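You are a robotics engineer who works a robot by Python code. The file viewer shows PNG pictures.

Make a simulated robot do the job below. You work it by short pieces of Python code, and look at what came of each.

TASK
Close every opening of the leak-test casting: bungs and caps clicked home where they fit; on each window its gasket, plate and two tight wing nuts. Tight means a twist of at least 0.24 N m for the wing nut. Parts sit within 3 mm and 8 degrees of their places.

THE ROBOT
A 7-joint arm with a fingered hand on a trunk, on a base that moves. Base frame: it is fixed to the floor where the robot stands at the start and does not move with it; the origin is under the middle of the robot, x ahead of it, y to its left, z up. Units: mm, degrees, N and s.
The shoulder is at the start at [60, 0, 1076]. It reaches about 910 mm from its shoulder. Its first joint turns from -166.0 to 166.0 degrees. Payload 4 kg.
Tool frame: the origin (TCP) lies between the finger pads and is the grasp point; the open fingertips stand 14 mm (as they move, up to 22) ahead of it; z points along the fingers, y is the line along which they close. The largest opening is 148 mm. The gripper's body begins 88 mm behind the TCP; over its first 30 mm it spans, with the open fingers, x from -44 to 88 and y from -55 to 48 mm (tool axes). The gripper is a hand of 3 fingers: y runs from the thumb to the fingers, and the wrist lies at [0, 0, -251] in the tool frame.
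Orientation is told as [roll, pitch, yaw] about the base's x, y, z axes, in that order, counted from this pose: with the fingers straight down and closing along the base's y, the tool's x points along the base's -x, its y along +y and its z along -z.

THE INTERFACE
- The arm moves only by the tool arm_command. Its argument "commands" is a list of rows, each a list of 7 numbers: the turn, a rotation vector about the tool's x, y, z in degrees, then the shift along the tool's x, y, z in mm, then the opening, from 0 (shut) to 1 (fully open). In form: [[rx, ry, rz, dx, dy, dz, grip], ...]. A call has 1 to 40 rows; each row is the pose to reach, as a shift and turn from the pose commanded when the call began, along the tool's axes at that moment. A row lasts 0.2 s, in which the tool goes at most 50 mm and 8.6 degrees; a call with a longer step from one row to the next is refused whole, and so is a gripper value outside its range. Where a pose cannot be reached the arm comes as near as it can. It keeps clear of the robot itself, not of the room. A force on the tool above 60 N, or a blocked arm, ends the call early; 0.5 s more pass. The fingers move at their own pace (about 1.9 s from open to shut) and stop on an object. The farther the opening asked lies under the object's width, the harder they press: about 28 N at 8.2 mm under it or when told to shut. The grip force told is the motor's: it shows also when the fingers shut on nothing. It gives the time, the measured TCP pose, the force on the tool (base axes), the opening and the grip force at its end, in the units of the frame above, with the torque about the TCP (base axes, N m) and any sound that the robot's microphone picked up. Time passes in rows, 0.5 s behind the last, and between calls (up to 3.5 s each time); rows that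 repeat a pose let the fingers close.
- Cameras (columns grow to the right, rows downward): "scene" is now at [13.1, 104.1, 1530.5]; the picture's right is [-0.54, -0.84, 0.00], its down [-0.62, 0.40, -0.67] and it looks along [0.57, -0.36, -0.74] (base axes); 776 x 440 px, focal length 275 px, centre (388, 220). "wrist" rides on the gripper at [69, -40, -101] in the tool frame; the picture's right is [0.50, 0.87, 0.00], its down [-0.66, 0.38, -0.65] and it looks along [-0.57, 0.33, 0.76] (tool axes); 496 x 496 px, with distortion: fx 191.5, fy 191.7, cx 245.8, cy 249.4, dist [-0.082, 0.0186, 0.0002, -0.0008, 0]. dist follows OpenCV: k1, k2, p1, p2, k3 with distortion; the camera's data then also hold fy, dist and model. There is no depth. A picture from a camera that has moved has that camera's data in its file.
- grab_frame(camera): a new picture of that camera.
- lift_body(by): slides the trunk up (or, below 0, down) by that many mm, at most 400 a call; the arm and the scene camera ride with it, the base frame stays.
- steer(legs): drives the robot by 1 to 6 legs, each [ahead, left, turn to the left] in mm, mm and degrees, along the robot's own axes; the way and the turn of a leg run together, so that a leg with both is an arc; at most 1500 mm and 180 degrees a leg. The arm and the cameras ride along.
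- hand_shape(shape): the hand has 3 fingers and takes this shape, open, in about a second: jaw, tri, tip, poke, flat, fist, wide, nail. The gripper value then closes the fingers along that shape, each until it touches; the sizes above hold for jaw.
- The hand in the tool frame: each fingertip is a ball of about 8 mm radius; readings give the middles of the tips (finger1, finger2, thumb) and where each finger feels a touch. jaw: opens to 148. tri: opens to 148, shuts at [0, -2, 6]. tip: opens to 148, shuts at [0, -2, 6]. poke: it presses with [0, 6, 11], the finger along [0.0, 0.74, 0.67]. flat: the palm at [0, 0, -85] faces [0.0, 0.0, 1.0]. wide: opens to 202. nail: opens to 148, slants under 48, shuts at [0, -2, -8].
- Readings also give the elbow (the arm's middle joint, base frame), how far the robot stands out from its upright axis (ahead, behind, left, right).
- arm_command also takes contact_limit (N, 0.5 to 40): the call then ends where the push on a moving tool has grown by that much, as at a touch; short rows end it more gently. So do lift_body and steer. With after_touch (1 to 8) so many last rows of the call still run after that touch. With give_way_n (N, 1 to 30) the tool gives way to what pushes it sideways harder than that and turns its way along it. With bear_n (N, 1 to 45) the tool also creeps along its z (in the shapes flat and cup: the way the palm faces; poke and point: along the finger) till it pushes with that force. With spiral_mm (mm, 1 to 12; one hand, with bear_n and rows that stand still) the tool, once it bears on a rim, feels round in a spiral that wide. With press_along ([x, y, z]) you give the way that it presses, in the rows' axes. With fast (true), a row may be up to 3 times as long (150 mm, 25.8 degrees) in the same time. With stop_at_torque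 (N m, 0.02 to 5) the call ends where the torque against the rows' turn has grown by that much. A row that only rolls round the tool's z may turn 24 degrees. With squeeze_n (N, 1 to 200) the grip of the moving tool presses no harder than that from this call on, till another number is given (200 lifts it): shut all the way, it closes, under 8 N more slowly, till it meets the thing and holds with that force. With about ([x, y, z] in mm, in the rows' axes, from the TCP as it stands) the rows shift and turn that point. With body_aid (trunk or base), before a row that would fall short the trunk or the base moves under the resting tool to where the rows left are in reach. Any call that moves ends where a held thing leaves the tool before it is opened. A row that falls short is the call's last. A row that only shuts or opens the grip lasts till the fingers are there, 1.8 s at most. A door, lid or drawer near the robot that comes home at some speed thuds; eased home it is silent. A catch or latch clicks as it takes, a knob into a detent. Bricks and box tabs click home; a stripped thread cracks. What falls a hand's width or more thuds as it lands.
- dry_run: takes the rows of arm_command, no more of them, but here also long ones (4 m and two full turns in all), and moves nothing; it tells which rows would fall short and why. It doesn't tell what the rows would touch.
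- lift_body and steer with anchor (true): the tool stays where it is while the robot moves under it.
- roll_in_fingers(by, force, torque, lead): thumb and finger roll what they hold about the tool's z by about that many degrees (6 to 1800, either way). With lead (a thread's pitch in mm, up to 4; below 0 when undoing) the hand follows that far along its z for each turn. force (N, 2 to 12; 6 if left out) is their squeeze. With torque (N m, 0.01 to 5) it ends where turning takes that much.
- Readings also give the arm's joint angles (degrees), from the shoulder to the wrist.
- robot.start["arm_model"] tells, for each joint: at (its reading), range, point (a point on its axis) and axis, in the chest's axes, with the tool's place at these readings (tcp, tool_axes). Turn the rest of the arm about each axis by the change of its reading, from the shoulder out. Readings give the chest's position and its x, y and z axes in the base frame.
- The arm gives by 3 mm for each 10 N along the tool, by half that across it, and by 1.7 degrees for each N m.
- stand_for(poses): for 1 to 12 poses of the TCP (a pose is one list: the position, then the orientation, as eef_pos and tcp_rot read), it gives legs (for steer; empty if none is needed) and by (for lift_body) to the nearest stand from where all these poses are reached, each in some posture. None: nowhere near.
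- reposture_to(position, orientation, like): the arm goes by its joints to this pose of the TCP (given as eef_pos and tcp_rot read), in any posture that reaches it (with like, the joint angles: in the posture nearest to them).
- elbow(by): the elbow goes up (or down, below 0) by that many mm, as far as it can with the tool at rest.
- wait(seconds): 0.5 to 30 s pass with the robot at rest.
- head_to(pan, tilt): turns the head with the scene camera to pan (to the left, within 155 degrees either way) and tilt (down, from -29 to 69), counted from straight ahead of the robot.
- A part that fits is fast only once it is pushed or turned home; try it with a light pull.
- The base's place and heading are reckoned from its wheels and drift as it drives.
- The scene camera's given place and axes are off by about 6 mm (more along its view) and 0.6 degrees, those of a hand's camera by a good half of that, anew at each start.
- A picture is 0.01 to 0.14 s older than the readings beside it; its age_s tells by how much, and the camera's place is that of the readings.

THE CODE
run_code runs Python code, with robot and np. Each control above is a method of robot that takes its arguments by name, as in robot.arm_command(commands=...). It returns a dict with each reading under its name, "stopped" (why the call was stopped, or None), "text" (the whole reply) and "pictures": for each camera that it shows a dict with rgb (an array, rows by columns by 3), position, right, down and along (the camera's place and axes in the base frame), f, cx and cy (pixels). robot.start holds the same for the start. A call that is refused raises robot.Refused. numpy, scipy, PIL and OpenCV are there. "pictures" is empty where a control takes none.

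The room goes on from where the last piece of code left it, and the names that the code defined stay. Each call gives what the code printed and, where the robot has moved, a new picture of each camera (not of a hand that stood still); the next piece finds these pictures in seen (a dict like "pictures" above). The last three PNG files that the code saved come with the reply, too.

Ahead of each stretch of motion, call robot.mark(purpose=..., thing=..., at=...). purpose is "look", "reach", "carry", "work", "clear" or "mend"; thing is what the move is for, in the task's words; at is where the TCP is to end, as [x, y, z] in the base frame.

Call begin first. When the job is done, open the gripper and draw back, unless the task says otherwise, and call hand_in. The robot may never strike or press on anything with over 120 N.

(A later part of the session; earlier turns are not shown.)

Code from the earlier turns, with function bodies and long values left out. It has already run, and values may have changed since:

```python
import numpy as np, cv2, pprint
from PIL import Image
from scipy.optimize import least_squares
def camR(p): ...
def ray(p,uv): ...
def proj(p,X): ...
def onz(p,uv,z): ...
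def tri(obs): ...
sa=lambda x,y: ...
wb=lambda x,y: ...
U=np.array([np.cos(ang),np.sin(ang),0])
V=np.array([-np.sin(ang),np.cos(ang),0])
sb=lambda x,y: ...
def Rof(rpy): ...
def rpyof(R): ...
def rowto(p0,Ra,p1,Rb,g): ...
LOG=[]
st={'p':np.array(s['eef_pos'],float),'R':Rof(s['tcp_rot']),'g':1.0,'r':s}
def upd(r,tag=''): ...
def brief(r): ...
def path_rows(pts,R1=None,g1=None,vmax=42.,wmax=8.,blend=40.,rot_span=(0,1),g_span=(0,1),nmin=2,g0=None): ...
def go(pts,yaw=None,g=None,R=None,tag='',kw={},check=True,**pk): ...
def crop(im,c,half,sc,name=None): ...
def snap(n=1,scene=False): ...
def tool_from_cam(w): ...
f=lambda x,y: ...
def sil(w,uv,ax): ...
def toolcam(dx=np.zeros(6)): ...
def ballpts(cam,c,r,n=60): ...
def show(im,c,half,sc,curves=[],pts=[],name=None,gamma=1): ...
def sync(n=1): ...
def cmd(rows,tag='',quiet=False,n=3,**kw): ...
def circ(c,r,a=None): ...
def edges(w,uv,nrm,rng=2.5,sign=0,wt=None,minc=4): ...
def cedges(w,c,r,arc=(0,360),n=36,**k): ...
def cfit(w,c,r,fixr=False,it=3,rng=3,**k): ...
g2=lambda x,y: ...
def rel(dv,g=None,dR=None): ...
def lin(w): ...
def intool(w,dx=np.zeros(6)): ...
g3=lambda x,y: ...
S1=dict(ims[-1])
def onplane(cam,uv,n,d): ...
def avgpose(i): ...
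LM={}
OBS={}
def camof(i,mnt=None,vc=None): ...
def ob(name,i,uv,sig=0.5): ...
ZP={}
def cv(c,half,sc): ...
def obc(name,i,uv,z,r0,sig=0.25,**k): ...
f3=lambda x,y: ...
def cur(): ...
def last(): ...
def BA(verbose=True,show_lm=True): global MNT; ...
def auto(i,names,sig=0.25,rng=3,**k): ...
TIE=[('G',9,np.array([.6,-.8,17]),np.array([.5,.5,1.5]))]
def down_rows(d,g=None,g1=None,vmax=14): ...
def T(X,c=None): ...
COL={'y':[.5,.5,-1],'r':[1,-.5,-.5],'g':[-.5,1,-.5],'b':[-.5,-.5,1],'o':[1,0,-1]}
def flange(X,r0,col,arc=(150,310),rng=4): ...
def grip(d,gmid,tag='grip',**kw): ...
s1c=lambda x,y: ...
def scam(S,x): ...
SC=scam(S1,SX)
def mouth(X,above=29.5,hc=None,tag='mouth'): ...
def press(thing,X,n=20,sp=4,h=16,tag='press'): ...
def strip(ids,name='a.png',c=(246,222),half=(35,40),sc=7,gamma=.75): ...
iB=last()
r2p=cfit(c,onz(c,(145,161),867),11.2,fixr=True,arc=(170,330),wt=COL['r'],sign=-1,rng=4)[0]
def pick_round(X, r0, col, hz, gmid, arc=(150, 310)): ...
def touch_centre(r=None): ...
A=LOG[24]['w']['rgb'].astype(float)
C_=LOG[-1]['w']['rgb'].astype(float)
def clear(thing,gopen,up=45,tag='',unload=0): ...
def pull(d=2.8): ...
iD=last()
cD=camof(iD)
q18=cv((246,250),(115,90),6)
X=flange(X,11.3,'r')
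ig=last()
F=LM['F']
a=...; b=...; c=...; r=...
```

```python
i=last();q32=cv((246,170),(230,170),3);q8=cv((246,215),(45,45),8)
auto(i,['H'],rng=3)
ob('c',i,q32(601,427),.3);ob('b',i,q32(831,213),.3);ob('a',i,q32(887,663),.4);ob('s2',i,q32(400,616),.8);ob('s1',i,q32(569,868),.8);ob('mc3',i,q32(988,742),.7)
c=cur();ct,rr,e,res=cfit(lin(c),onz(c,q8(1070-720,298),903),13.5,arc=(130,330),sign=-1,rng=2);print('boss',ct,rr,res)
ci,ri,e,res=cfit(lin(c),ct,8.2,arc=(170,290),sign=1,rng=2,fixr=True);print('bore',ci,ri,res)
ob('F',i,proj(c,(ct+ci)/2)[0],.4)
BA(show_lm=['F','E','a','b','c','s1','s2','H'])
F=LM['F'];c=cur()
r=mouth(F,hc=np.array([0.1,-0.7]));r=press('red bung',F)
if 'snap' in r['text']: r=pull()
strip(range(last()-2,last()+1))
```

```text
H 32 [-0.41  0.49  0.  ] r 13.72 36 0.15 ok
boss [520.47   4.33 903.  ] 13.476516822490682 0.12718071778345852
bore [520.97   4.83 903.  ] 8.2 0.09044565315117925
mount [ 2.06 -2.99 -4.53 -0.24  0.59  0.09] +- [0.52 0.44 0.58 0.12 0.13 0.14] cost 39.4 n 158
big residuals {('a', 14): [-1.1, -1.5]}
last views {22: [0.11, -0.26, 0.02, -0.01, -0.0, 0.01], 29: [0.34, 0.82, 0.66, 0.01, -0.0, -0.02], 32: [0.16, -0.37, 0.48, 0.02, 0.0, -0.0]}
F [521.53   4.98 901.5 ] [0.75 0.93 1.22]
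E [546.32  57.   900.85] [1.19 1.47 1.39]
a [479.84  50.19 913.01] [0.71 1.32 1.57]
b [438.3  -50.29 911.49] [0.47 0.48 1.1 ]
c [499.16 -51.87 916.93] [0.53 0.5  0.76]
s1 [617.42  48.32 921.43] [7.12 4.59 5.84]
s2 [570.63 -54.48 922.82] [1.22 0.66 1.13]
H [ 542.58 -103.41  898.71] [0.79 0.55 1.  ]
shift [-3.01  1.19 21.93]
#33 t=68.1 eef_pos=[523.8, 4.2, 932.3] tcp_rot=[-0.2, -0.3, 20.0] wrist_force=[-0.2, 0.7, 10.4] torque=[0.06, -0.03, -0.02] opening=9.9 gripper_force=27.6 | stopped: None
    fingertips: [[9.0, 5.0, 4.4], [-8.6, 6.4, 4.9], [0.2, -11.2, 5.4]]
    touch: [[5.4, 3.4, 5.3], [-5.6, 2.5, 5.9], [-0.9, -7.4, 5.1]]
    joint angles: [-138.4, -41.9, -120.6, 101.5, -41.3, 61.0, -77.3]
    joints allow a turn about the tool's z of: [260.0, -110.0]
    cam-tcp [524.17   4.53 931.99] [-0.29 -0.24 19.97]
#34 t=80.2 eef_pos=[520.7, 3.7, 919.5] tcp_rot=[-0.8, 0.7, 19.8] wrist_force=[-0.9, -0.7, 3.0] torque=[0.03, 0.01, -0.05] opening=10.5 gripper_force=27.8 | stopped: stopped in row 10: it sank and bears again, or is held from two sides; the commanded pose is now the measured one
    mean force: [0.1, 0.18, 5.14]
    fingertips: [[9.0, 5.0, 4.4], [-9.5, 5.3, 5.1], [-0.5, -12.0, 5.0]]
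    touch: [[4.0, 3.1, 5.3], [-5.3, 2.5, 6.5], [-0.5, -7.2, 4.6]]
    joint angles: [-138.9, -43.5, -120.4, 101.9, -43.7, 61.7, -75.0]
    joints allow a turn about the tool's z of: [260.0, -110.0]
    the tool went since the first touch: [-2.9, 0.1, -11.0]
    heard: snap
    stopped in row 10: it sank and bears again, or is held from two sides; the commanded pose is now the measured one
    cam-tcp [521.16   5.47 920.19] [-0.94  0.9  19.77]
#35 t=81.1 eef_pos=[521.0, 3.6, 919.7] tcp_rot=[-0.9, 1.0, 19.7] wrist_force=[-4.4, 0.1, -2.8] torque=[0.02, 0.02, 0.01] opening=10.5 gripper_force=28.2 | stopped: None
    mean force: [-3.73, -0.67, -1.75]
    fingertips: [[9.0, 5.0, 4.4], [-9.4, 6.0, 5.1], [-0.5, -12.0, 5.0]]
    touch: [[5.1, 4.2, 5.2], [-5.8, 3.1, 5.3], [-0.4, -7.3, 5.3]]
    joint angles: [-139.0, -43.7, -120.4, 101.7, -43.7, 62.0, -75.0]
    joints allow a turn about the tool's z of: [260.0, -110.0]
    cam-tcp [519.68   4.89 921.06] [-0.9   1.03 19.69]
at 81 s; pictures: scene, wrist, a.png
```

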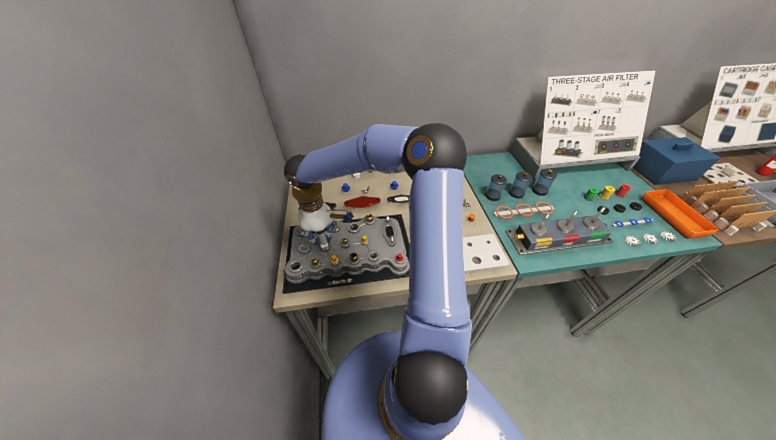

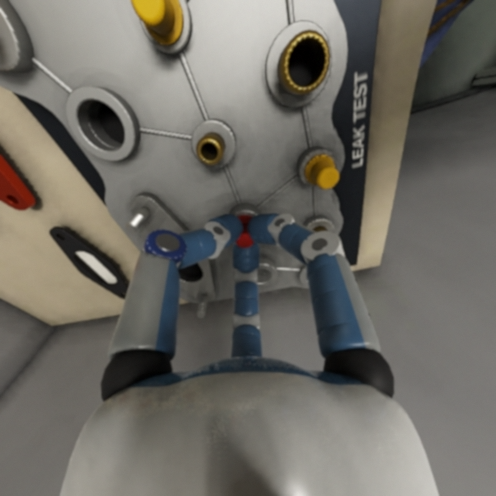

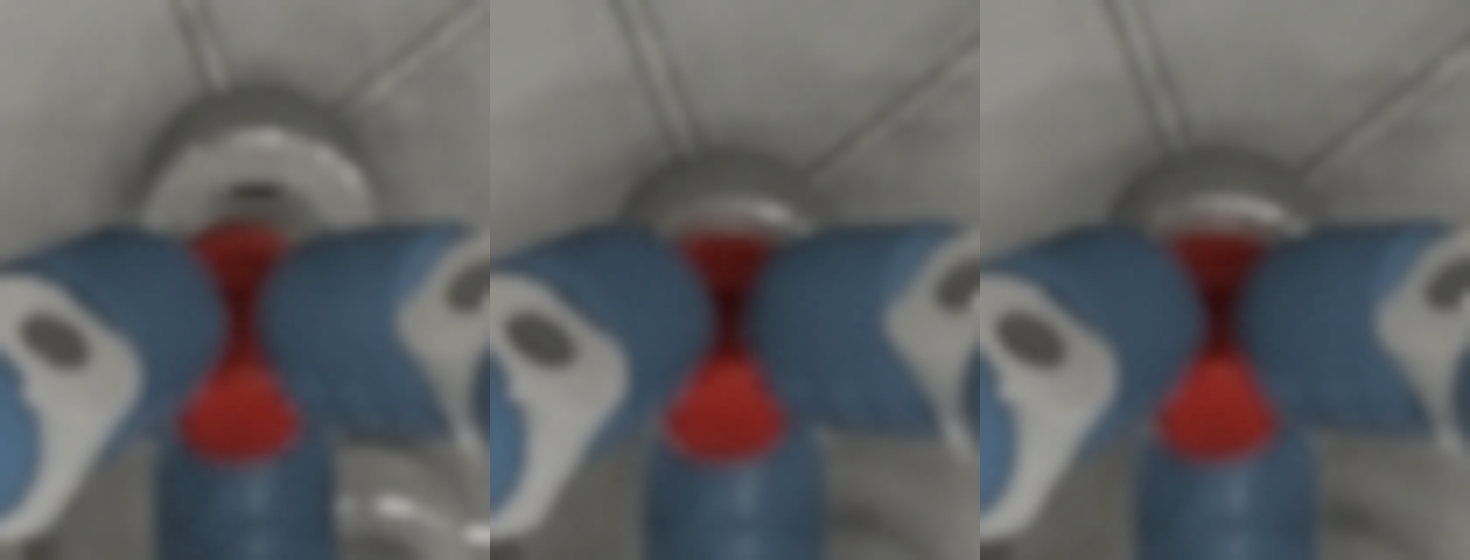

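```python
iF=last();auto(iF,['H']);ZP['F']=(903.5,.8);TIE.append(('F',iF,np.array([-.3,-.5,16.5]),np.array([.7,.7,1.])))
ims=[show(LOG[i]['w']['rgb'],(436,255),(60,130),4,gamma=.7) for i in (3,13,25)]
Image.fromarray(np.hstack(ims)).save('a.png')
ims=[robot.grab_frame(camera='scene')['pictures']['scene'] for _ in range(6)]
Image.fromarray(S1['rgb'][155:230,290:480]).resize((1520,600),Image.BICUBIC).save('b.png')
Image.fromarray(LOG[18]['w']['rgb']).resize((992,992),Image.BICUBIC).save('c.png')
```

```text
H 35 [-0.32 -0.53  0.  ] r 13.69 36 0.15 ok
at 81 s; pictures: a.png, b.png, c.png
```

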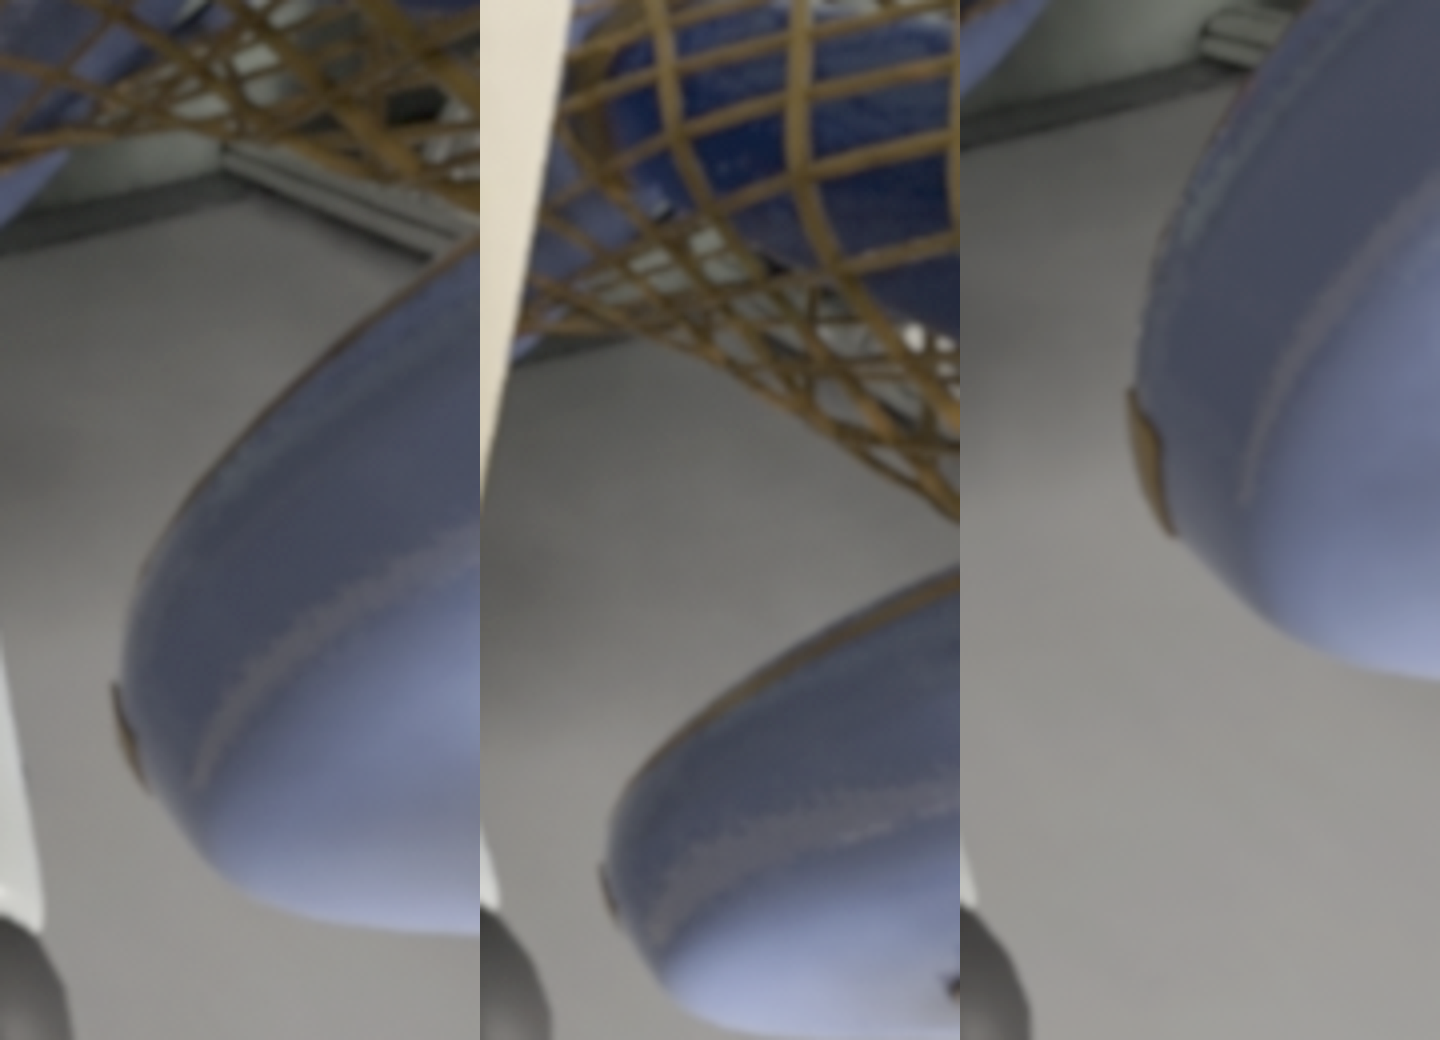

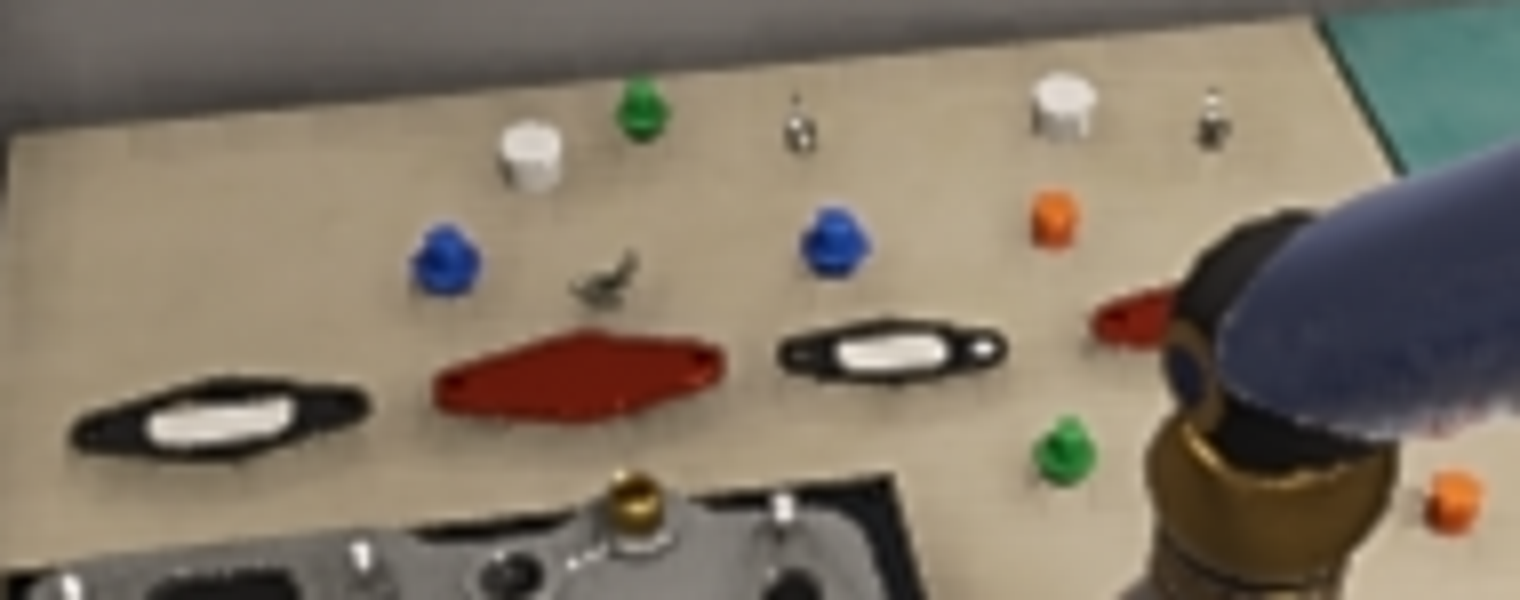

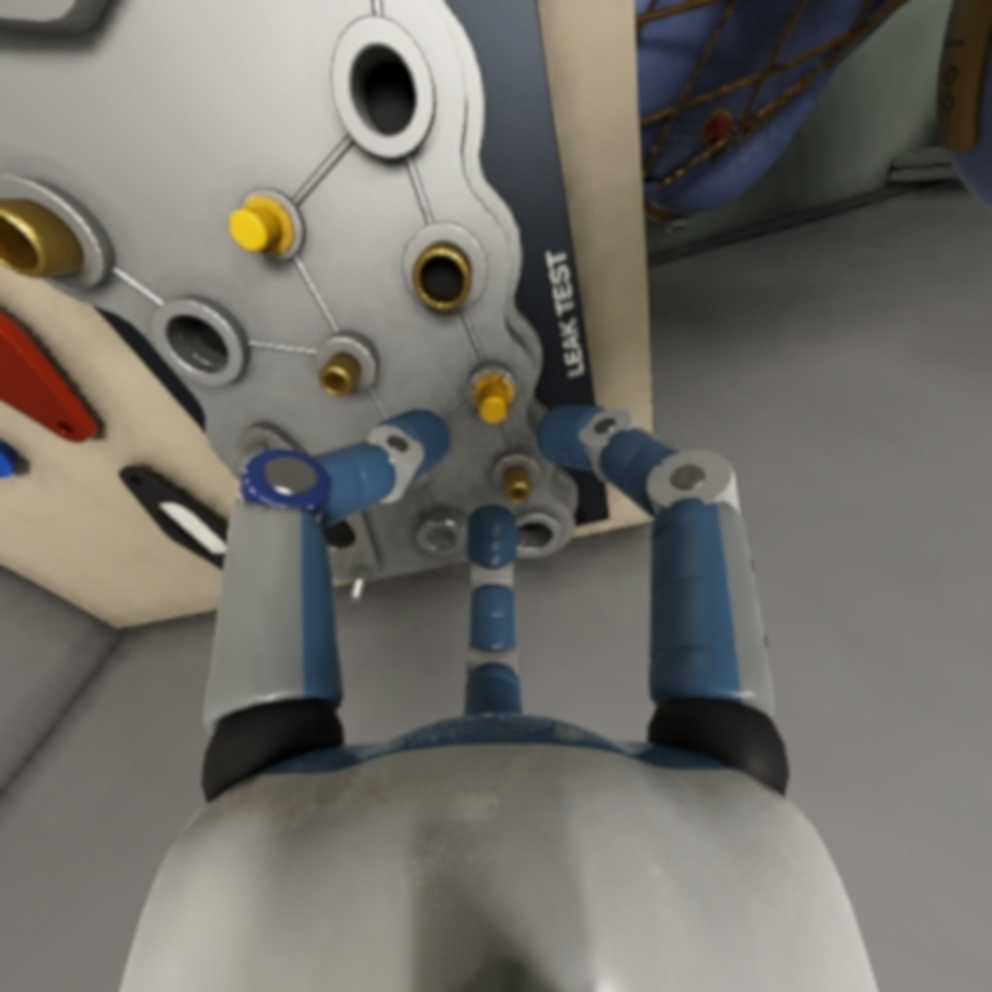

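```python
qa=cv((436,255),(60,130),4)
rays=[]
for i,off,pts in [(3,0,[(350,330),(250,430),(160,545),(125,650),(125,720),(160,810),(220,875),(320,918),(470,935)]),(13,480,[(850,612),(740,685),(650,760),(612,815),(610,880),(640,955),(690,1015),(790,1035)]),(25,960,[(1305,5),(1230,115),(1165,230),(1137,350),(1140,450),(1190,545),(1250,610),(1330,662),(1430,680)])]:
    w=camof(i);rays+=[(w['position'],ray(w,qa(x-off,y))[0]) for x,y in pts]
w=camof(1);rays+=[(w['position'],ray(w,f(*a))[0]) for a in [(1100,370),(1000,470),(950,550),(970,710),(1050,755)]]
w=camof(0);rays+=[(w['position'],ray(w,f(*a))[0]) for a in [(830,622),(795,575),(782,520),(800,420)]]
rays+=[(SC['position'],ray(SC,sb(*a))[0]) for a in [(400,490),(480,410),(620,365)]]
tt=np.linspace(100,900,800)
def pres(x):
    cx,a,b,z0,h,n=x;out=[]
    for o,d in rays:
        X=o+tt[:,None]*d;rr=np.hypot((X[:,0]-cx)/a,(X[:,1]-1.2)/b);v=(rr**n+np.abs((X[:,2]-z0)/h)**n)**(1/n);out.append((v.min()-1)*80)
    return np.array(out)
q=least_squares(pres,[56,175,175,850,65,4]);print(q.x,np.abs(q.fun).max(),np.std(q.fun))
ZT=851
print('table edge',[(lambda X:(round(X@U),round(X@V)))(onz(camof(i),uv,ZT)) for i,uv in [(18,(318,5)),(18,(326,200)),(1,f(650,5)),(1,f(728,450)),(1,f(778,840)),(18,(59.5,314))]])
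sb8=lambda x,y:np.array([290+(x+.5)/8-.5,155+(y+.5)/8-.5])
PX={'w1':(sb8(531,160),861),'w2':(sb8(1064,106),861),'g2':(sb8(643,113),863),'n2':(sb8(799,135),857),'n3':(sb8(1213,130),857),'b1':(sb8(447,265),863),'b2':(sb8(835,245),863),'n1':(sb8(605,290),857),'or2':(sb8(1054,220),861),'g1':(sb8(1065,455),863),'or1':(sb8(1453,502),861),'gaskL':(sb8(220,420),866),'plL':(sb8(580,376),867),'gaskS':(sb8(892,352),866),'plS':(sa(903,273),867),'n4':(sa(1037,322),857)}
PP={k:onz(SC,uv,z) for k,(uv,z) in PX.items()}
for k,X in PP.items(): print(k,X,round(X@U),round(X@V))
for k in ['A','C','D','E','H','a','b','c','d','s1','s2','s3','s4']: print(k,round(LM[k]@U),round(LM[k]@V))
print('back wall',[(lambda X:(round(X@U),round(X@V)))(onz(SC,sb8(*a),ZT)) for a in [(12,133),(1310,15)]])
```

```text
[-1.65e+08  1.65e+08  1.11e+05  8.76e+02  8.43e+03  2.87e+00] 2.1992352188249242e-05 6.65759323565629e-06
table edge [(327, 71), (328, 241), (327, -238), (326, -89), (330, 352), (921, 352)]
w1 [ 812.55 -252.04  861.  ] 846 90
w2 [ 708.03 -504.3   861.  ] 850 -183
g2 [ 814.16 -317.11  863.  ] 873 31
n2 [ 763.68 -378.93  857.  ] 851 -46
n3 [ 655.96 -560.22  857.  ] 824 -255
b1 [ 760.7  -180.34  863.  ] 770 135
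b2 [ 676.29 -343.49  863.  ] 757 -48
n1 [ 712.03 -237.89  857.  ] 748 63
or2 [ 637.85 -445.01  861.  ] 762 -156
g1 [ 506.27 -351.55  863.  ] 604 -123
or1 [ 397.53 -476.51  861.  ] 554 -280
gaskL [716.74 -49.04 866.  ] 678 238
plL [ 657.17 -195.28  867.  ] 681 81
gaskS [ 597.5  -322.69  866.  ] 676 -60
plS [ 540.09 -457.12  867.  ] 677 -206
n4 [ 456.16 -513.7   857.  ] 622 -291
A 423 297
C 423 72
D 401 0
E 479 268
H 539 120
a 421 236
b 422 127
c 479 150
d 564 66
s1 548 289
s2 546 176
s3 550 12
s4 463 12
back wall [(920, 349), (923, -340)]
at 81 s; pictures: none, as the robot has not moved
```

```python
q=least_squares(pres,[56,175,175,850,65,4],bounds=([-60,120,120,780,30,2],[100,320,260,900,120,8]),diff_step=1e-3);print(q.x,np.abs(q.fun).max(),np.std(q.fun));print(q.fun.round(1))
cx,a_,b_,z0,h_,n_=q.x
print('support along U',cx*U[0]+1.2*U[1]+np.hypot(a_*U[0],b_*U[1]),'bottom',z0-h_,'top',z0+h_)
print('badge',tri([(camof(3),qa(113,683)),(camof(25),qa(1131-960,390)),(camof(13),qa(600-480,865))]),tri([(camof(3),qa(148,790)),(camof(25),qa(1175-960,535)),(camof(13),qa(618-480,918))]))
w=camof(18);print('wall floor line',[(lambda X:(round(X@U),round(X@V)))(onz(w,uv,0)) for uv in [(330,124),(440,88)]])
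print('corner of walls',tri([(camof(18),(30,368)),(camof(32),(16+60/3,1020/3))]))
```

```text
[-60.   295.93 164.71 874.85 109.5    2.12] 9.00834170772665 2.8380568711393668
[ 0.6  0.6  0.8 -0.2 -0.5 -0.2  0.3 -0.6 -4.3 -0.4  0.3  1.8  1.7 -0.6 -1.5 -0.8 -5.8  0.5  0.4  0.8  0.5  1.   1.8  3.4  5.3  4.9 -3.  -1.3 -1.4 -1.4  1.2
 -2.  -5.1 -4.1 -2.   9.   1.1 -4.9]
support along U 223.9148280958253 bottom 765.3557314492111 top 984.3471703301889
badge (array([224.12,  10.43, 832.35]), [0.31, 0.08, 0.23]) (array([227.76,  77.22, 844.53]), [1.89, 1.97, 2.13])
wall floor line [(17, 356), (-488, 341)]
corner of walls (array([ 457.61,  -60.87, 1061.06]), [5.86, 28.67])
at 81 s; pictures: none, as the robot has not moved
```

```python
for i,off,pts in [(13,480,[(950,565),(850,612),(740,685),(650,760),(612,815)]),(3,0,[(470,235),(350,330),(250,430),(160,545)]),(25,960,[(1305,5),(1230,115),(1165,230)])]:
    w=camof(i)
    for x,y in pts:
        d=ray(w,qa(x-off,y))[0];o=w['position'];out=[]
        for z in (830,810,790,770,750):
            X=o+d*(z-o[2])/d[2];out.append((z,int(X[0]),int(X[1]),int(np.hypot(X[0]-56.5,X[1]-1.2))))
        print(i,out)
for i in (11,13,29): 
    pass
a=show(LOG[13]['w']['rgb'],(430,300),(66,100),5,gamma=.6);b=show(LOG[19]['w']['rgb'],(430,260),(66,100),5,gamma=.6)
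Image.fromarray(np.hstack([a,b])).save('a.png')
```

```text
13 [(830, 87, -167, 171), (810, 68, -124, 126), (790, 49, -81, 82), (770, 30, -37, 46), (750, 11, 5, 45)]
13 [(830, 114, -159, 171), (810, 99, -115, 123), (790, 83, -70, 76), (770, 67, -26, 29), (750, 52, 17, 17)]
13 [(830, 150, -133, 164), (810, 139, -86, 120), (790, 128, -38, 82), (770, 117, 9, 61), (750, 106, 56, 74)]
13 [(830, 187, -93, 161), (810, 181, -40, 131), (790, 175, 11, 119), (770, 168, 64, 128), (750, 162, 117, 157)]
13 [(830, 209, -45, 160), (810, 206, 12, 150), (790, 202, 71, 162), (770, 199, 130, 192), (750, 195, 189, 233)]
3 [(830, 122, -125, 142), (810, 105, -101, 113), (790, 87, -77, 84), (770, 69, -52, 55), (750, 52, -28, 30)]
3 [(830, 145, -112, 144), (810, 130, -86, 115), (790, 115, -61, 86), (770, 101, -35, 57), (750, 86, -9, 31)]
3 [(830, 169, -92, 146), (810, 157, -64, 120), (790, 146, -35, 97), (770, 134, -7, 78), (750, 122, 20, 69)]
3 [(830, 197, -58, 153), (810, 189, -25, 135), (790, 181, 6, 124), (770, 173, 39, 122), (750, 164, 72, 129)]
25 [(830, 173, -81, 143), (810, 158, -66, 122), (790, 144, -51, 102), (770, 129, -36, 82), (750, 115, -20, 62)]
25 [(830, 189, -64, 148), (810, 176, -47, 129), (790, 163, -30, 111), (770, 150, -13, 94), (750, 137, 3, 80)]
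25 [(830, 206, -40, 156), (810, 195, -21, 141), (790, 184, -1, 128), (770, 173, 17, 118), (750, 162, 37, 111)]
at 81 s; pictures: a.png
```

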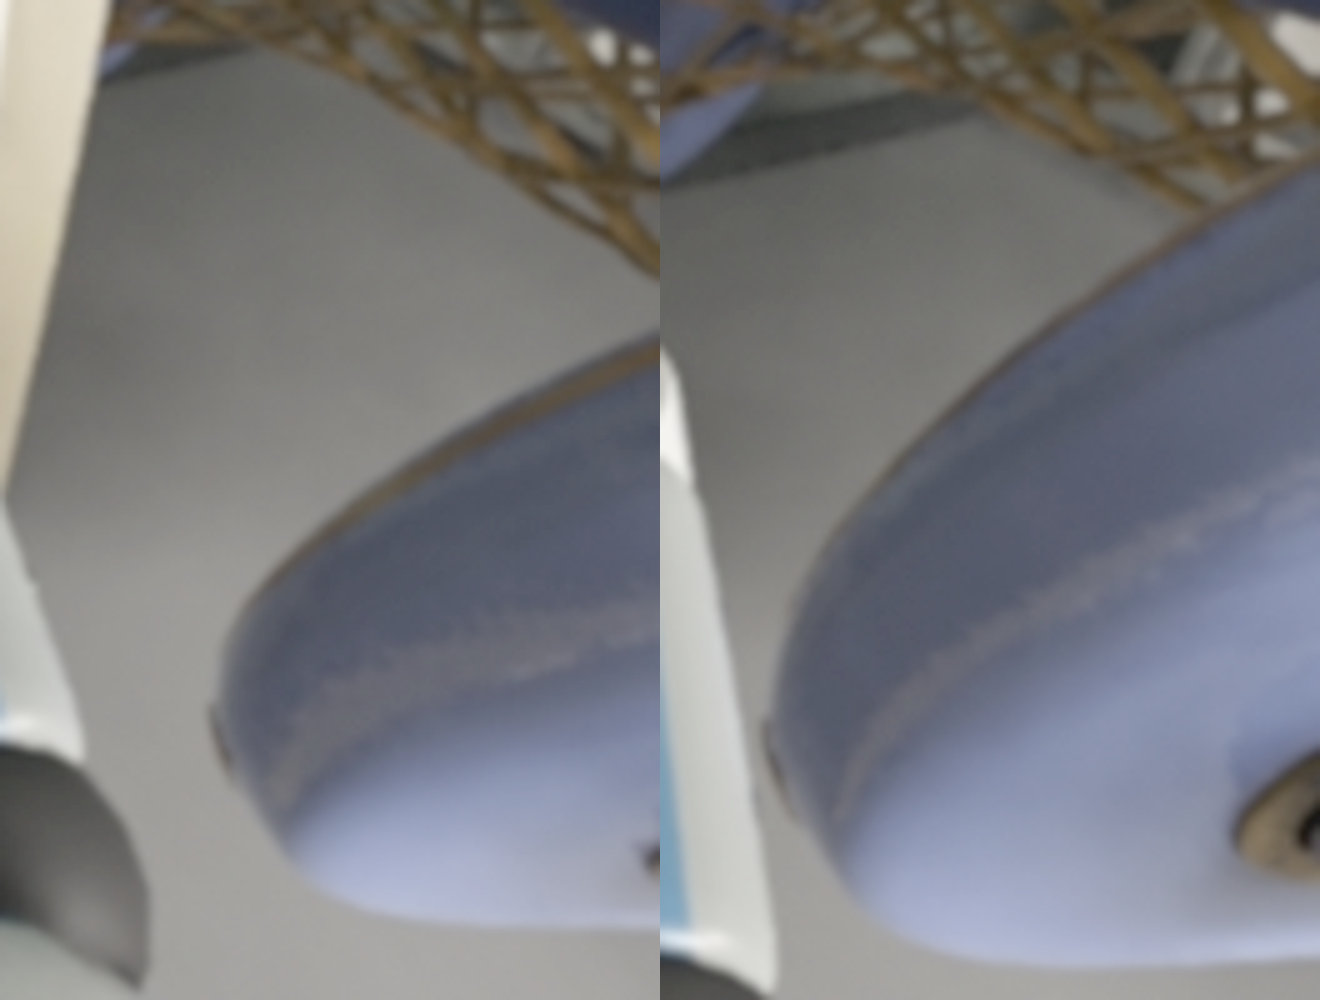

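```python
cur();p=st['p'];robot.mark(purpose='clear',thing='red bung',at=[float(p[0]),float(p[1]),float(p[2]+77)])
r=cmd([[0,0,0,0,0,0,0.28]],'open F')
r=robot.lift_body(by=77);upd(r,'lift');sync(4);brief(r);print(r['chest position'],r['trunk travel left (down, up)'],r['stands out'])
iL=last()
X=PP['g1'].copy()
robot.mark(purpose='reach',thing='green bung',at=[float(X[0]),float(X[1]),879])
cur()
r=go([[X[0],X[1]+50,985],[X[0],X[1],912]],yaw=20,g=0.3,tag='pre g1',blend=80,kw=dict(n=5))
c=cur();print(r['chest position'])
show(c['rgb'],(246,215),(45,45),10,[proj(c,circ(X,13.5))],name='a.png')
show(c['rgb'],(246,170),(230,170),3,name='b.png')
show(LOG[iL]['w']['rgb'],(246,170),(230,170),3,name='c.png')
```

```text
#36 t=82.9 eef_pos=[521.1, 3.7, 919.5] tcp_rot=[-0.9, 0.9, 19.8] wrist_force=[1.1, 0.5, -1.3] torque=[0.02, -0.01, 0.01] opening=41.4 gripper_force=0.1 | stopped: None
    mean force: [-0.26, 0.14, 0.59]
    fingertips: [[24.8, 14.2, 5.3], [-24.2, 14.3, 6.0], [0.2, -29.5, 6.1]]
    joint angles: [-138.9, -43.6, -120.3, 101.9, -43.8, 61.8, -75.0]
    joints allow a turn about the tool's z of: [260.0, -110.0]
    cam-tcp [519.76   4.98 920.79] [-0.93  0.9  19.76]
#37 t=84.5 eef_pos=[521.2, 4.5, 997.2] tcp_rot=[-0.9, 0.9, 19.8] wrist_force=[-0.2, -0.5, 0.2] torque=[0.0, 0.03, 0.03] opening=41.4 gripper_force=0.0 | stopped: None
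    fingertips: [[24.8, 14.2, 5.3], [-25.6, 13.7, 6.4], [0.2, -29.5, 6.1]]
    joint angles: [-139.0, -43.6, -120.4, 101.8, -43.7, 61.8, -75.0]
[0.4, 0.8, 1151.3] [-588.0, 2.0] [577.0, 285.0, 310.0, 261.0]
#38 t=87.3 eef_pos=[505.6, -351.7, 911.2] tcp_rot=[-0.1, 0.0, 20.1] wrist_force=[-0.5, 0.1, 0.4] torque=[0.02, 0.02, -0.02] opening=43.8 gripper_force=0.0 | stopped: None
    fingertips: [[26.4, 15.1, 6.0], [-26.1, 14.8, 5.6], [0.9, -29.6, 5.6]]
    joint angles: [-113.6, -64.0, -128.2, 75.3, -51.4, 64.6, -119.3]
    joints allow a turn about the tool's z of: [300.0, -60.0]
    cam-tcp [ 505.93 -350.41  910.72] [-0.14 -0.09 19.96]
[0.6, 0.6, 1151.2]
at 87 s; pictures: scene, wrist, a.png, b.png, c.png
```

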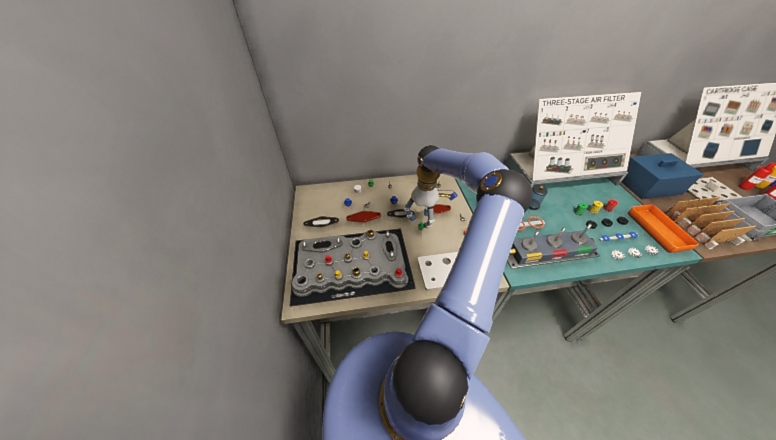

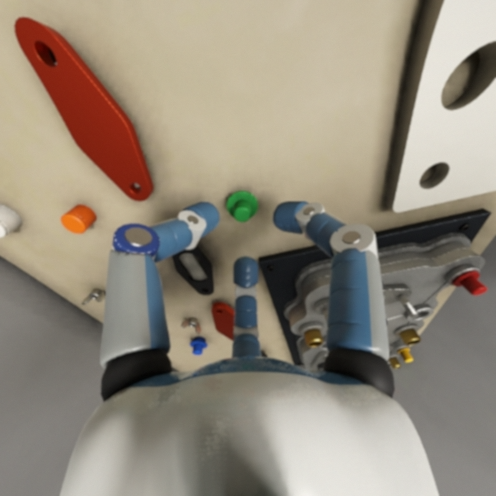

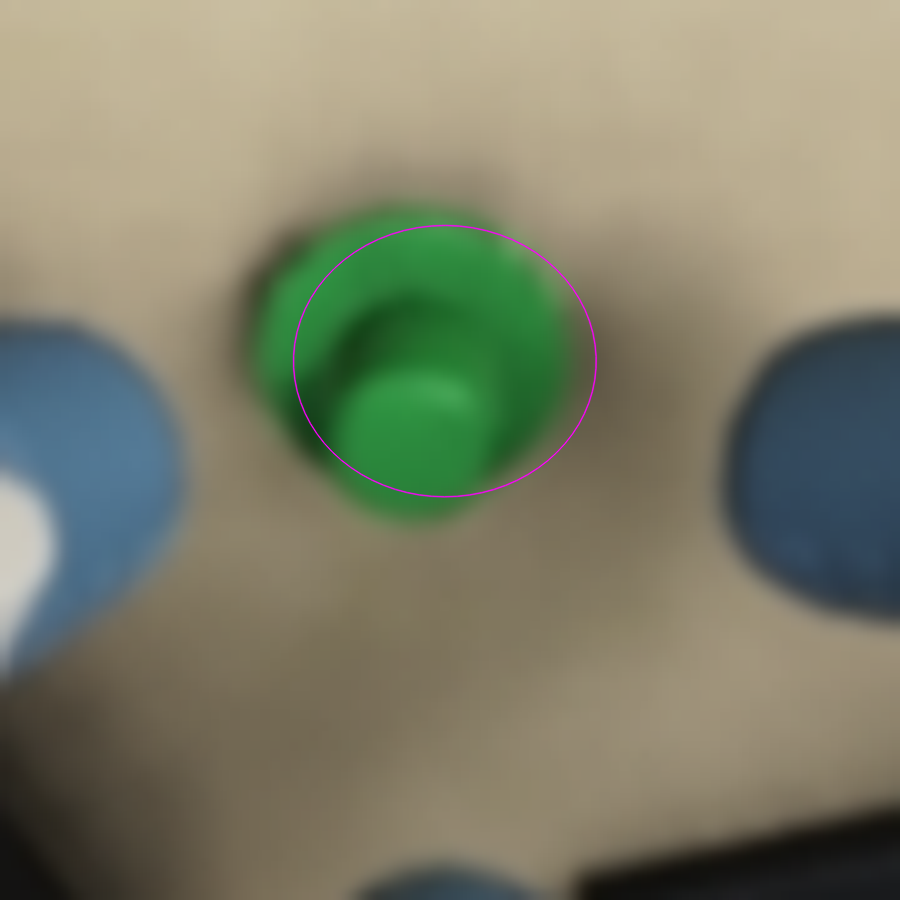

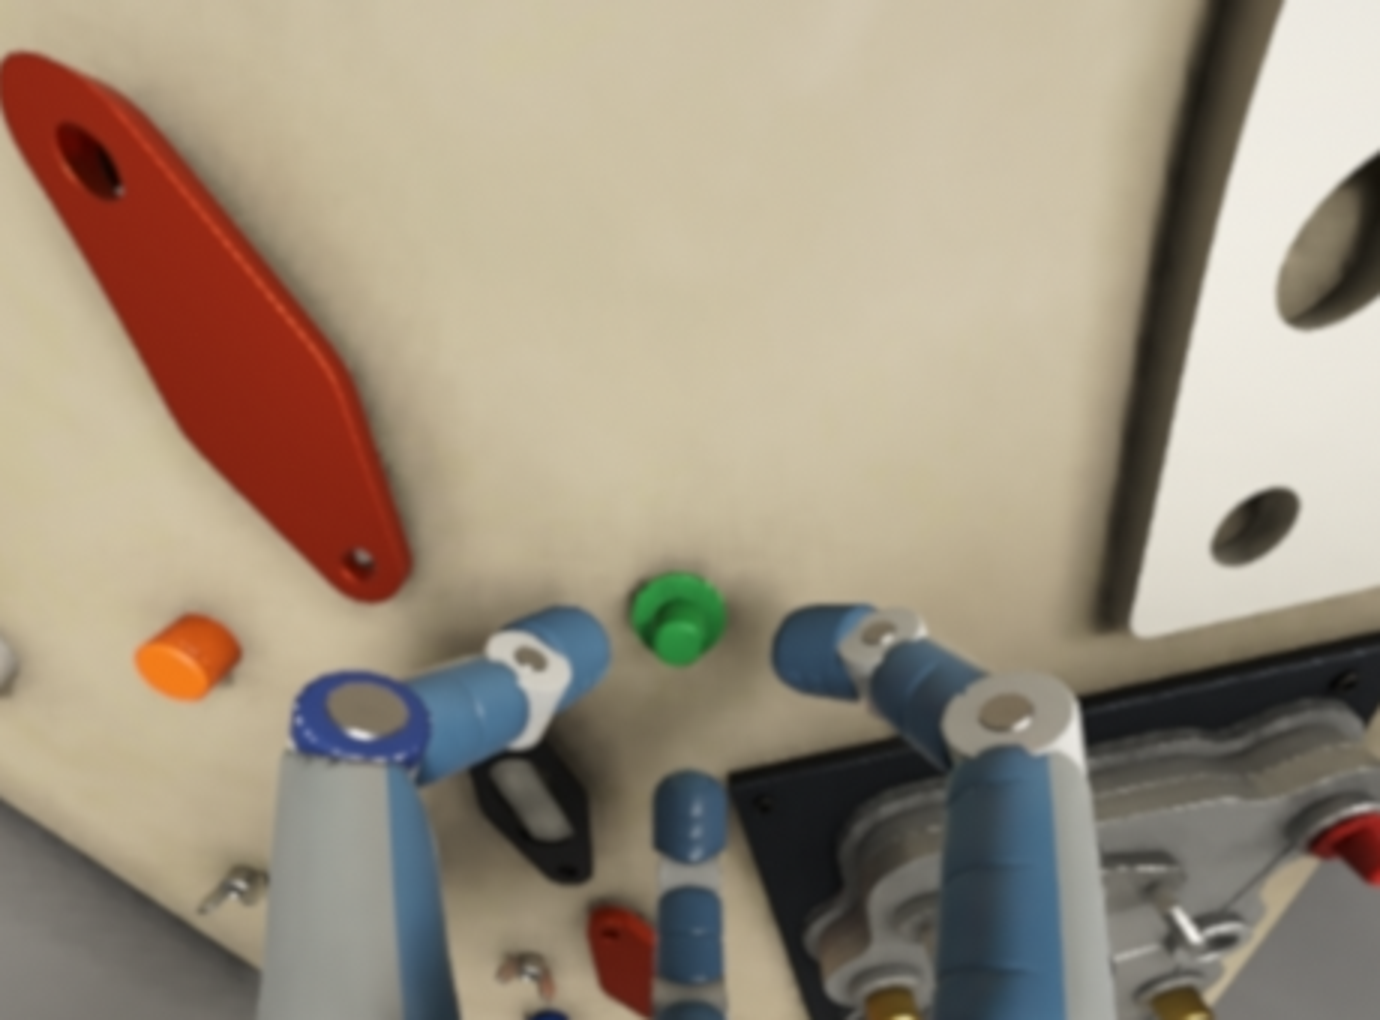

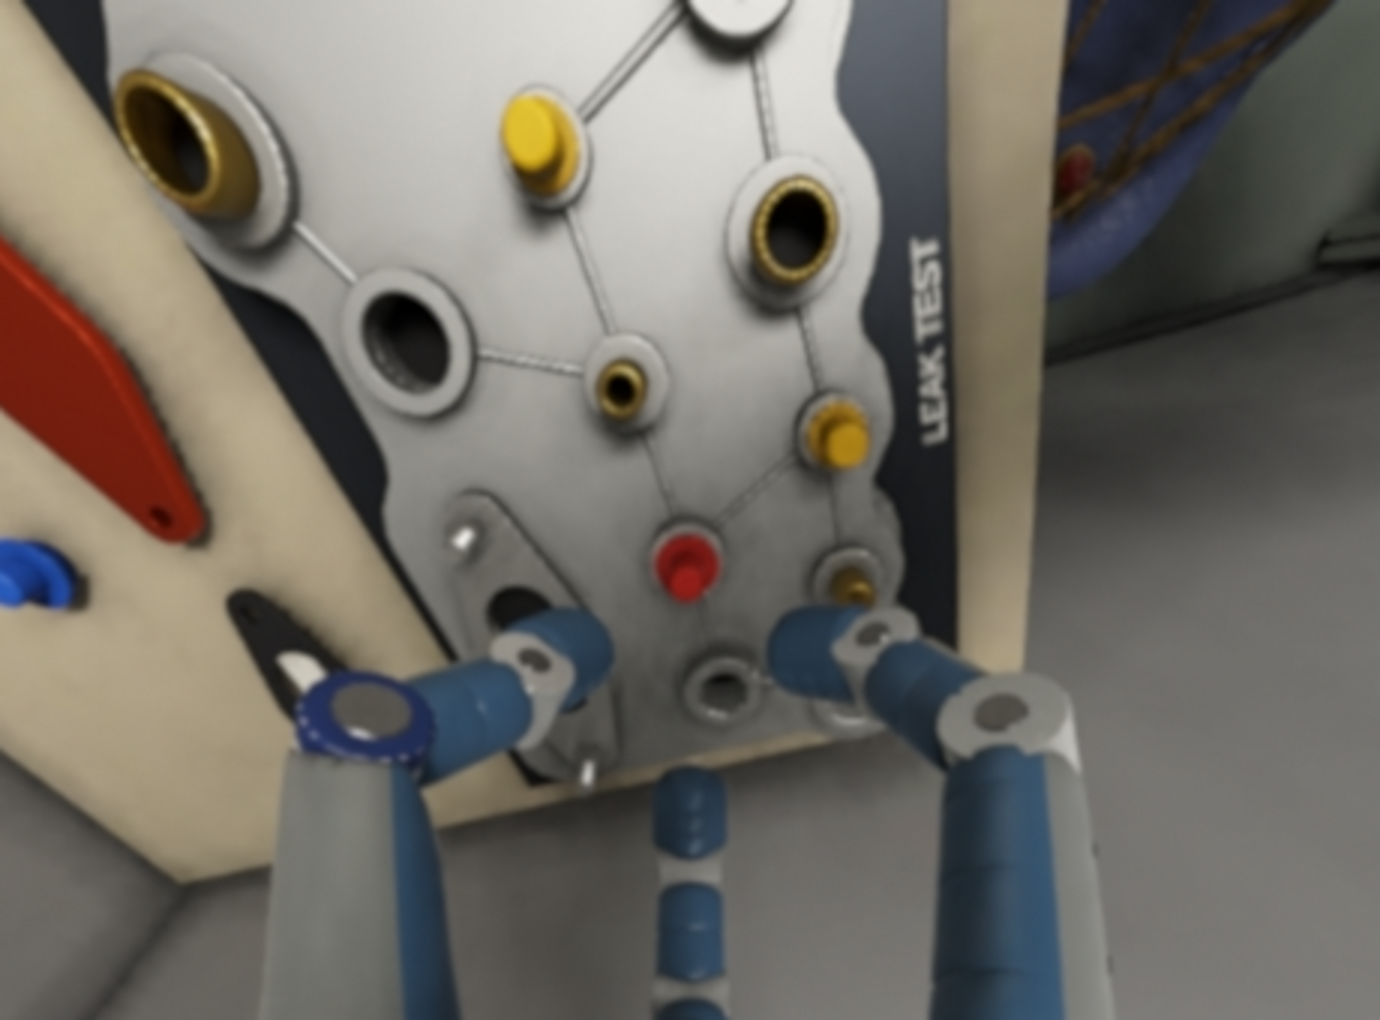

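```python
i=last();c=cur();q10b=cv((246,215),(45,45),10)
auto(iL,['H']);qL=cv((246,170),(230,170),3)
ob('c',iL,qL(621,390),.3);ob('b',iL,qL(797,228),.3);ob('d',iL,qL(168,140),.4);ob('E',iL,qL(722,692),.4)
obc('h1',i,qL(1255,526),865,11.2)
cg,rr,e,res=cfit(c,onz(c,q10b(410,338),865),13.7,arc=(130,330),wt=COL['g'],sign=-1,rng=3);print(cg,rr,res)
ob('g1',i,proj(c,cg)[0],.3)
ims=[]
for j in (2,3,4,1):
    w=camof(j);uv=proj(w,cg)[0];ims.append(show(w['rgb'],uv,(28,22),12,[proj(w,circ(cg,rr)),proj(w,circ(cg+[0,0,14],7)),proj(w,circ(cg-[0,0,13.5],9.5))]))
Image.fromarray(np.vstack([np.hstack(ims[:2]),np.hstack(ims[2:])])).save('a.png')
```

```text
H 37 [ 0.28 -0.5   0.  ] r 13.77 36 0.14 ok
h1 38 [ 363.72 -274.78  865.  ] r 11.47 36 0.04
[ 507.19 -354.73  865.  ] 13.668904291101622 0.0786628567042138
at 87 s; pictures: a.png
```

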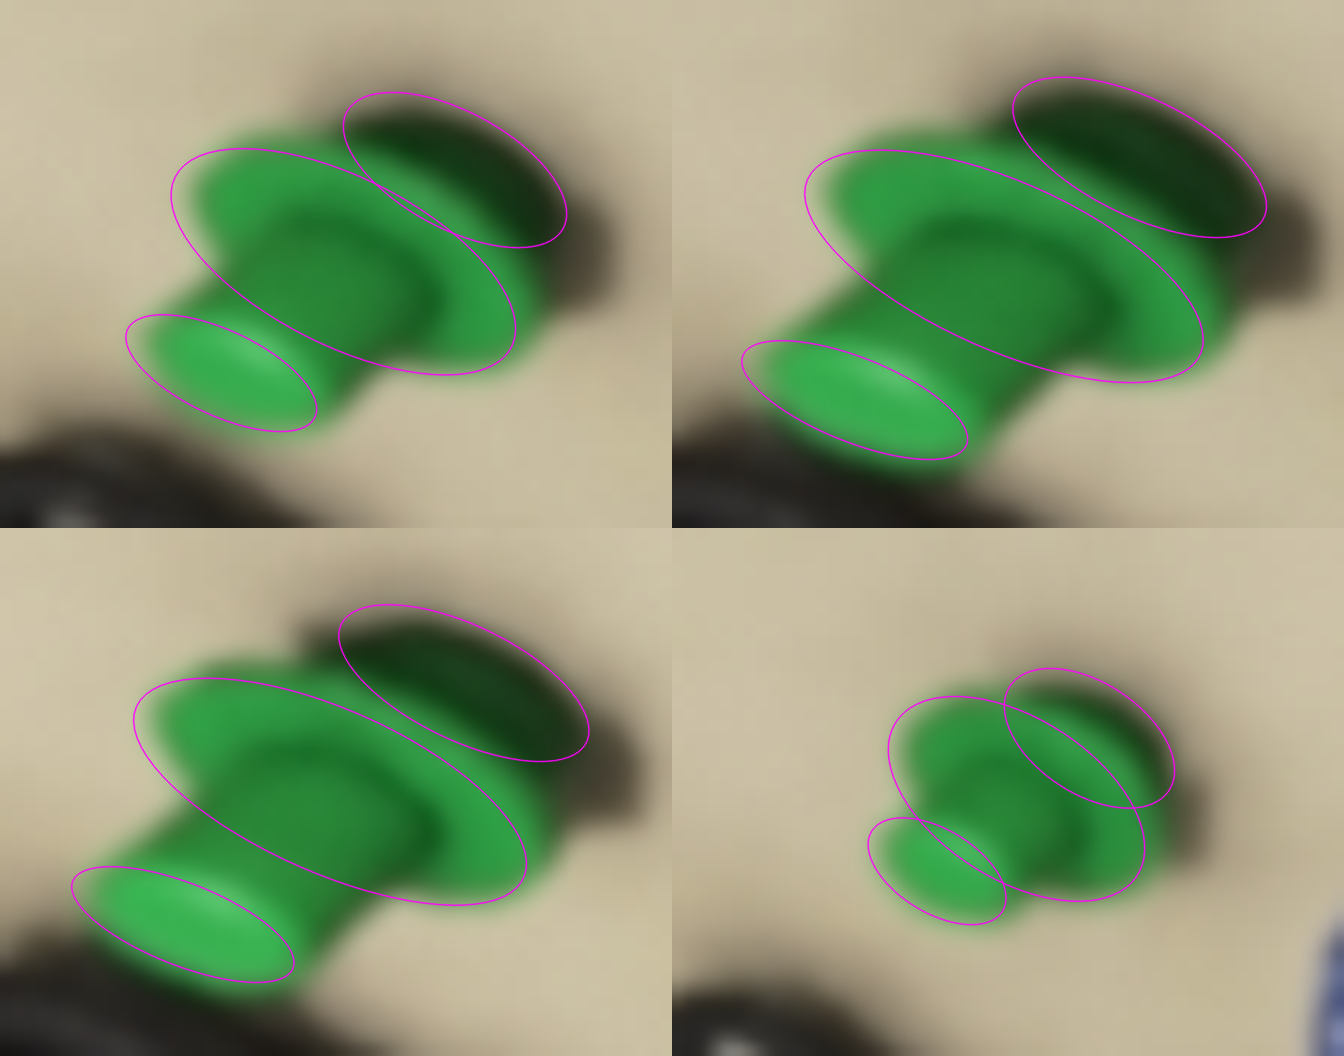

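```python
BA(show_lm=['C','E','A','H','a','b','c','d'])
c=cur();X=onz(c,OBS[('g1',last())][0],863.3);X=flange(X,13.7,'g')
r=pick_round(X,13.7,'g',14.5,0.2)
ig=last();C=LM['C']
if r['gripper_force']>8 and 'touch' in r:
    robot.mark(purpose='carry',thing='green bung',at=[float(C[0]),float(C[1]),float(C[2]+16)])
    cur();p=st['p']
    r=go([[p[0],p[1],985],[C[0],C[1],985],[C[0],C[1],C[2]+42]],yaw=20,tag='pre C',blend=55,kw=dict(n=5))
    c=cur();print(touch_centre())
    a=show(LOG[ig]['w']['rgb'],(246,215),(45,45),8,gamma=.75);b=show(c['rgb'],(246,215),(45,45),8,[proj(c,circ(C,10.7))],gamma=.75)
    Image.fromarray(np.hstack([a,b])).save('a.png')
```

```text
mount [ 2.14 -3.08 -4.7  -0.26  0.6   0.12] +- [0.49 0.42 0.55 0.11 0.13 0.12] cost 42.8 n 176
big residuals {('a', 14): [-1.1, -1.6], ('a', 32): [0.5, 0.8]}
last views {35: [0.31, 0.26, -0.19, -0.0, -0.0, 0.02], 37: [-0.41, 0.13, -0.22, 0.0, 0.02, 0.06], 38: [0.17, 0.06, -0.04, -0.0, -0.0, -0.01]}
C [ 416.55 -101.2   897.56] [0.43 0.44 0.58]
E [546.84  57.6  900.86] [0.85 1.05 1.11]
A [505.65 104.71 891.56] [2.4  4.41 3.75]
H [ 542.24 -103.5   899.25] [0.61 0.49 0.84]
a [479.89  49.98 913.33] [0.66 1.27 1.51]
b [438.37 -50.39 911.47] [0.43 0.44 1.  ]
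c [498.91 -52.11 917.58] [0.46 0.44 0.65]
d [ 544.96 -161.94  913.5 ] [0.6  0.54 0.78]
flange [ 507.86 -354.05  863.3 ] 36 0.08 tool [-0.72 -3.43 47.63]
#39 t=88.4 eef_pos=[507.5, -355.3, 878.3] tcp_rot=[-0.1, -0.1, 19.9] wrist_force=[0.0, 0.4, 0.0] torque=[0.01, -0.01, 0.02] opening=43.8 gripper_force=0.1 | stopped: None
    fingertips: [[26.4, 15.1, 6.0], [-26.1, 14.8, 5.6], [0.9, -29.6, 5.6]]
    joint angles: [-114.5, -67.6, -129.5, 74.1, -53.5, 62.4, -118.9]
    joints allow a turn about the tool's z of: [300.0, -60.0]
    cam-tcp [ 507.34 -354.42  877.58] [-0.09 -0.03 20.02]
flange [ 507.3  -354.93  863.3 ] 36 0.1 tool [ 0.15 -0.01 14.64]
correction [-0.05  0.39  0.14]
#40 t=90.6 eef_pos=[507.9, -354.9, 878.2] tcp_rot=[-0.2, -0.1, 19.9] wrist_force=[-0.5, 0.1, 0.1] torque=[0.01, 0.03, -0.04] opening=20.3 gripper_force=28.4 | stopped: None
    fingertips: [[9.4, 7.7, 2.7], [-8.7, 4.8, 1.5], [-0.2, -13.4, 3.0]]
    touch: [[5.8, 4.0, 3.2], [-5.1, 1.5, 2.7], [1.2, -7.4, 2.7]]
    joint angles: [-114.5, -67.6, -129.5, 74.1, -53.6, 62.4, -118.8]
    joints allow a turn about the tool's z of: [300.0, -60.0]
    cam-tcp [ 507.67 -353.95  877.47] [-0.11 -0.04 20.02]
#41 t=93.5 eef_pos=[412.3, -100.5, 941.6] tcp_rot=[0.1, 0.1, 20.1] wrist_force=[0.0, 0.4, -0.4] torque=[-0.03, 0.0, 0.0] opening=20.2 gripper_force=28.0 | stopped: None
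    fingertips: [[10.8, 5.6, 2.7], [-8.7, 4.8, 1.5], [-0.2, -13.4, 3.0]]
    touch: [[6.6, 2.6, 2.9], [-5.4, 1.8, 2.0], [0.4, -8.8, 2.7]]
    joint angles: [-115.5, -38.3, -121.1, 124.7, -48.5, 45.0, -83.3]
    joints allow a turn about the tool's z of: [270.0, -100.0]
    cam-tcp [ 412.85 -100.43  939.89] [ 0.08  0.22 20.09]
(array([ 0.86, -1.66]), np.float64(7.151785625502325))
at 93 s; pictures: scene, wrist, a.png
```

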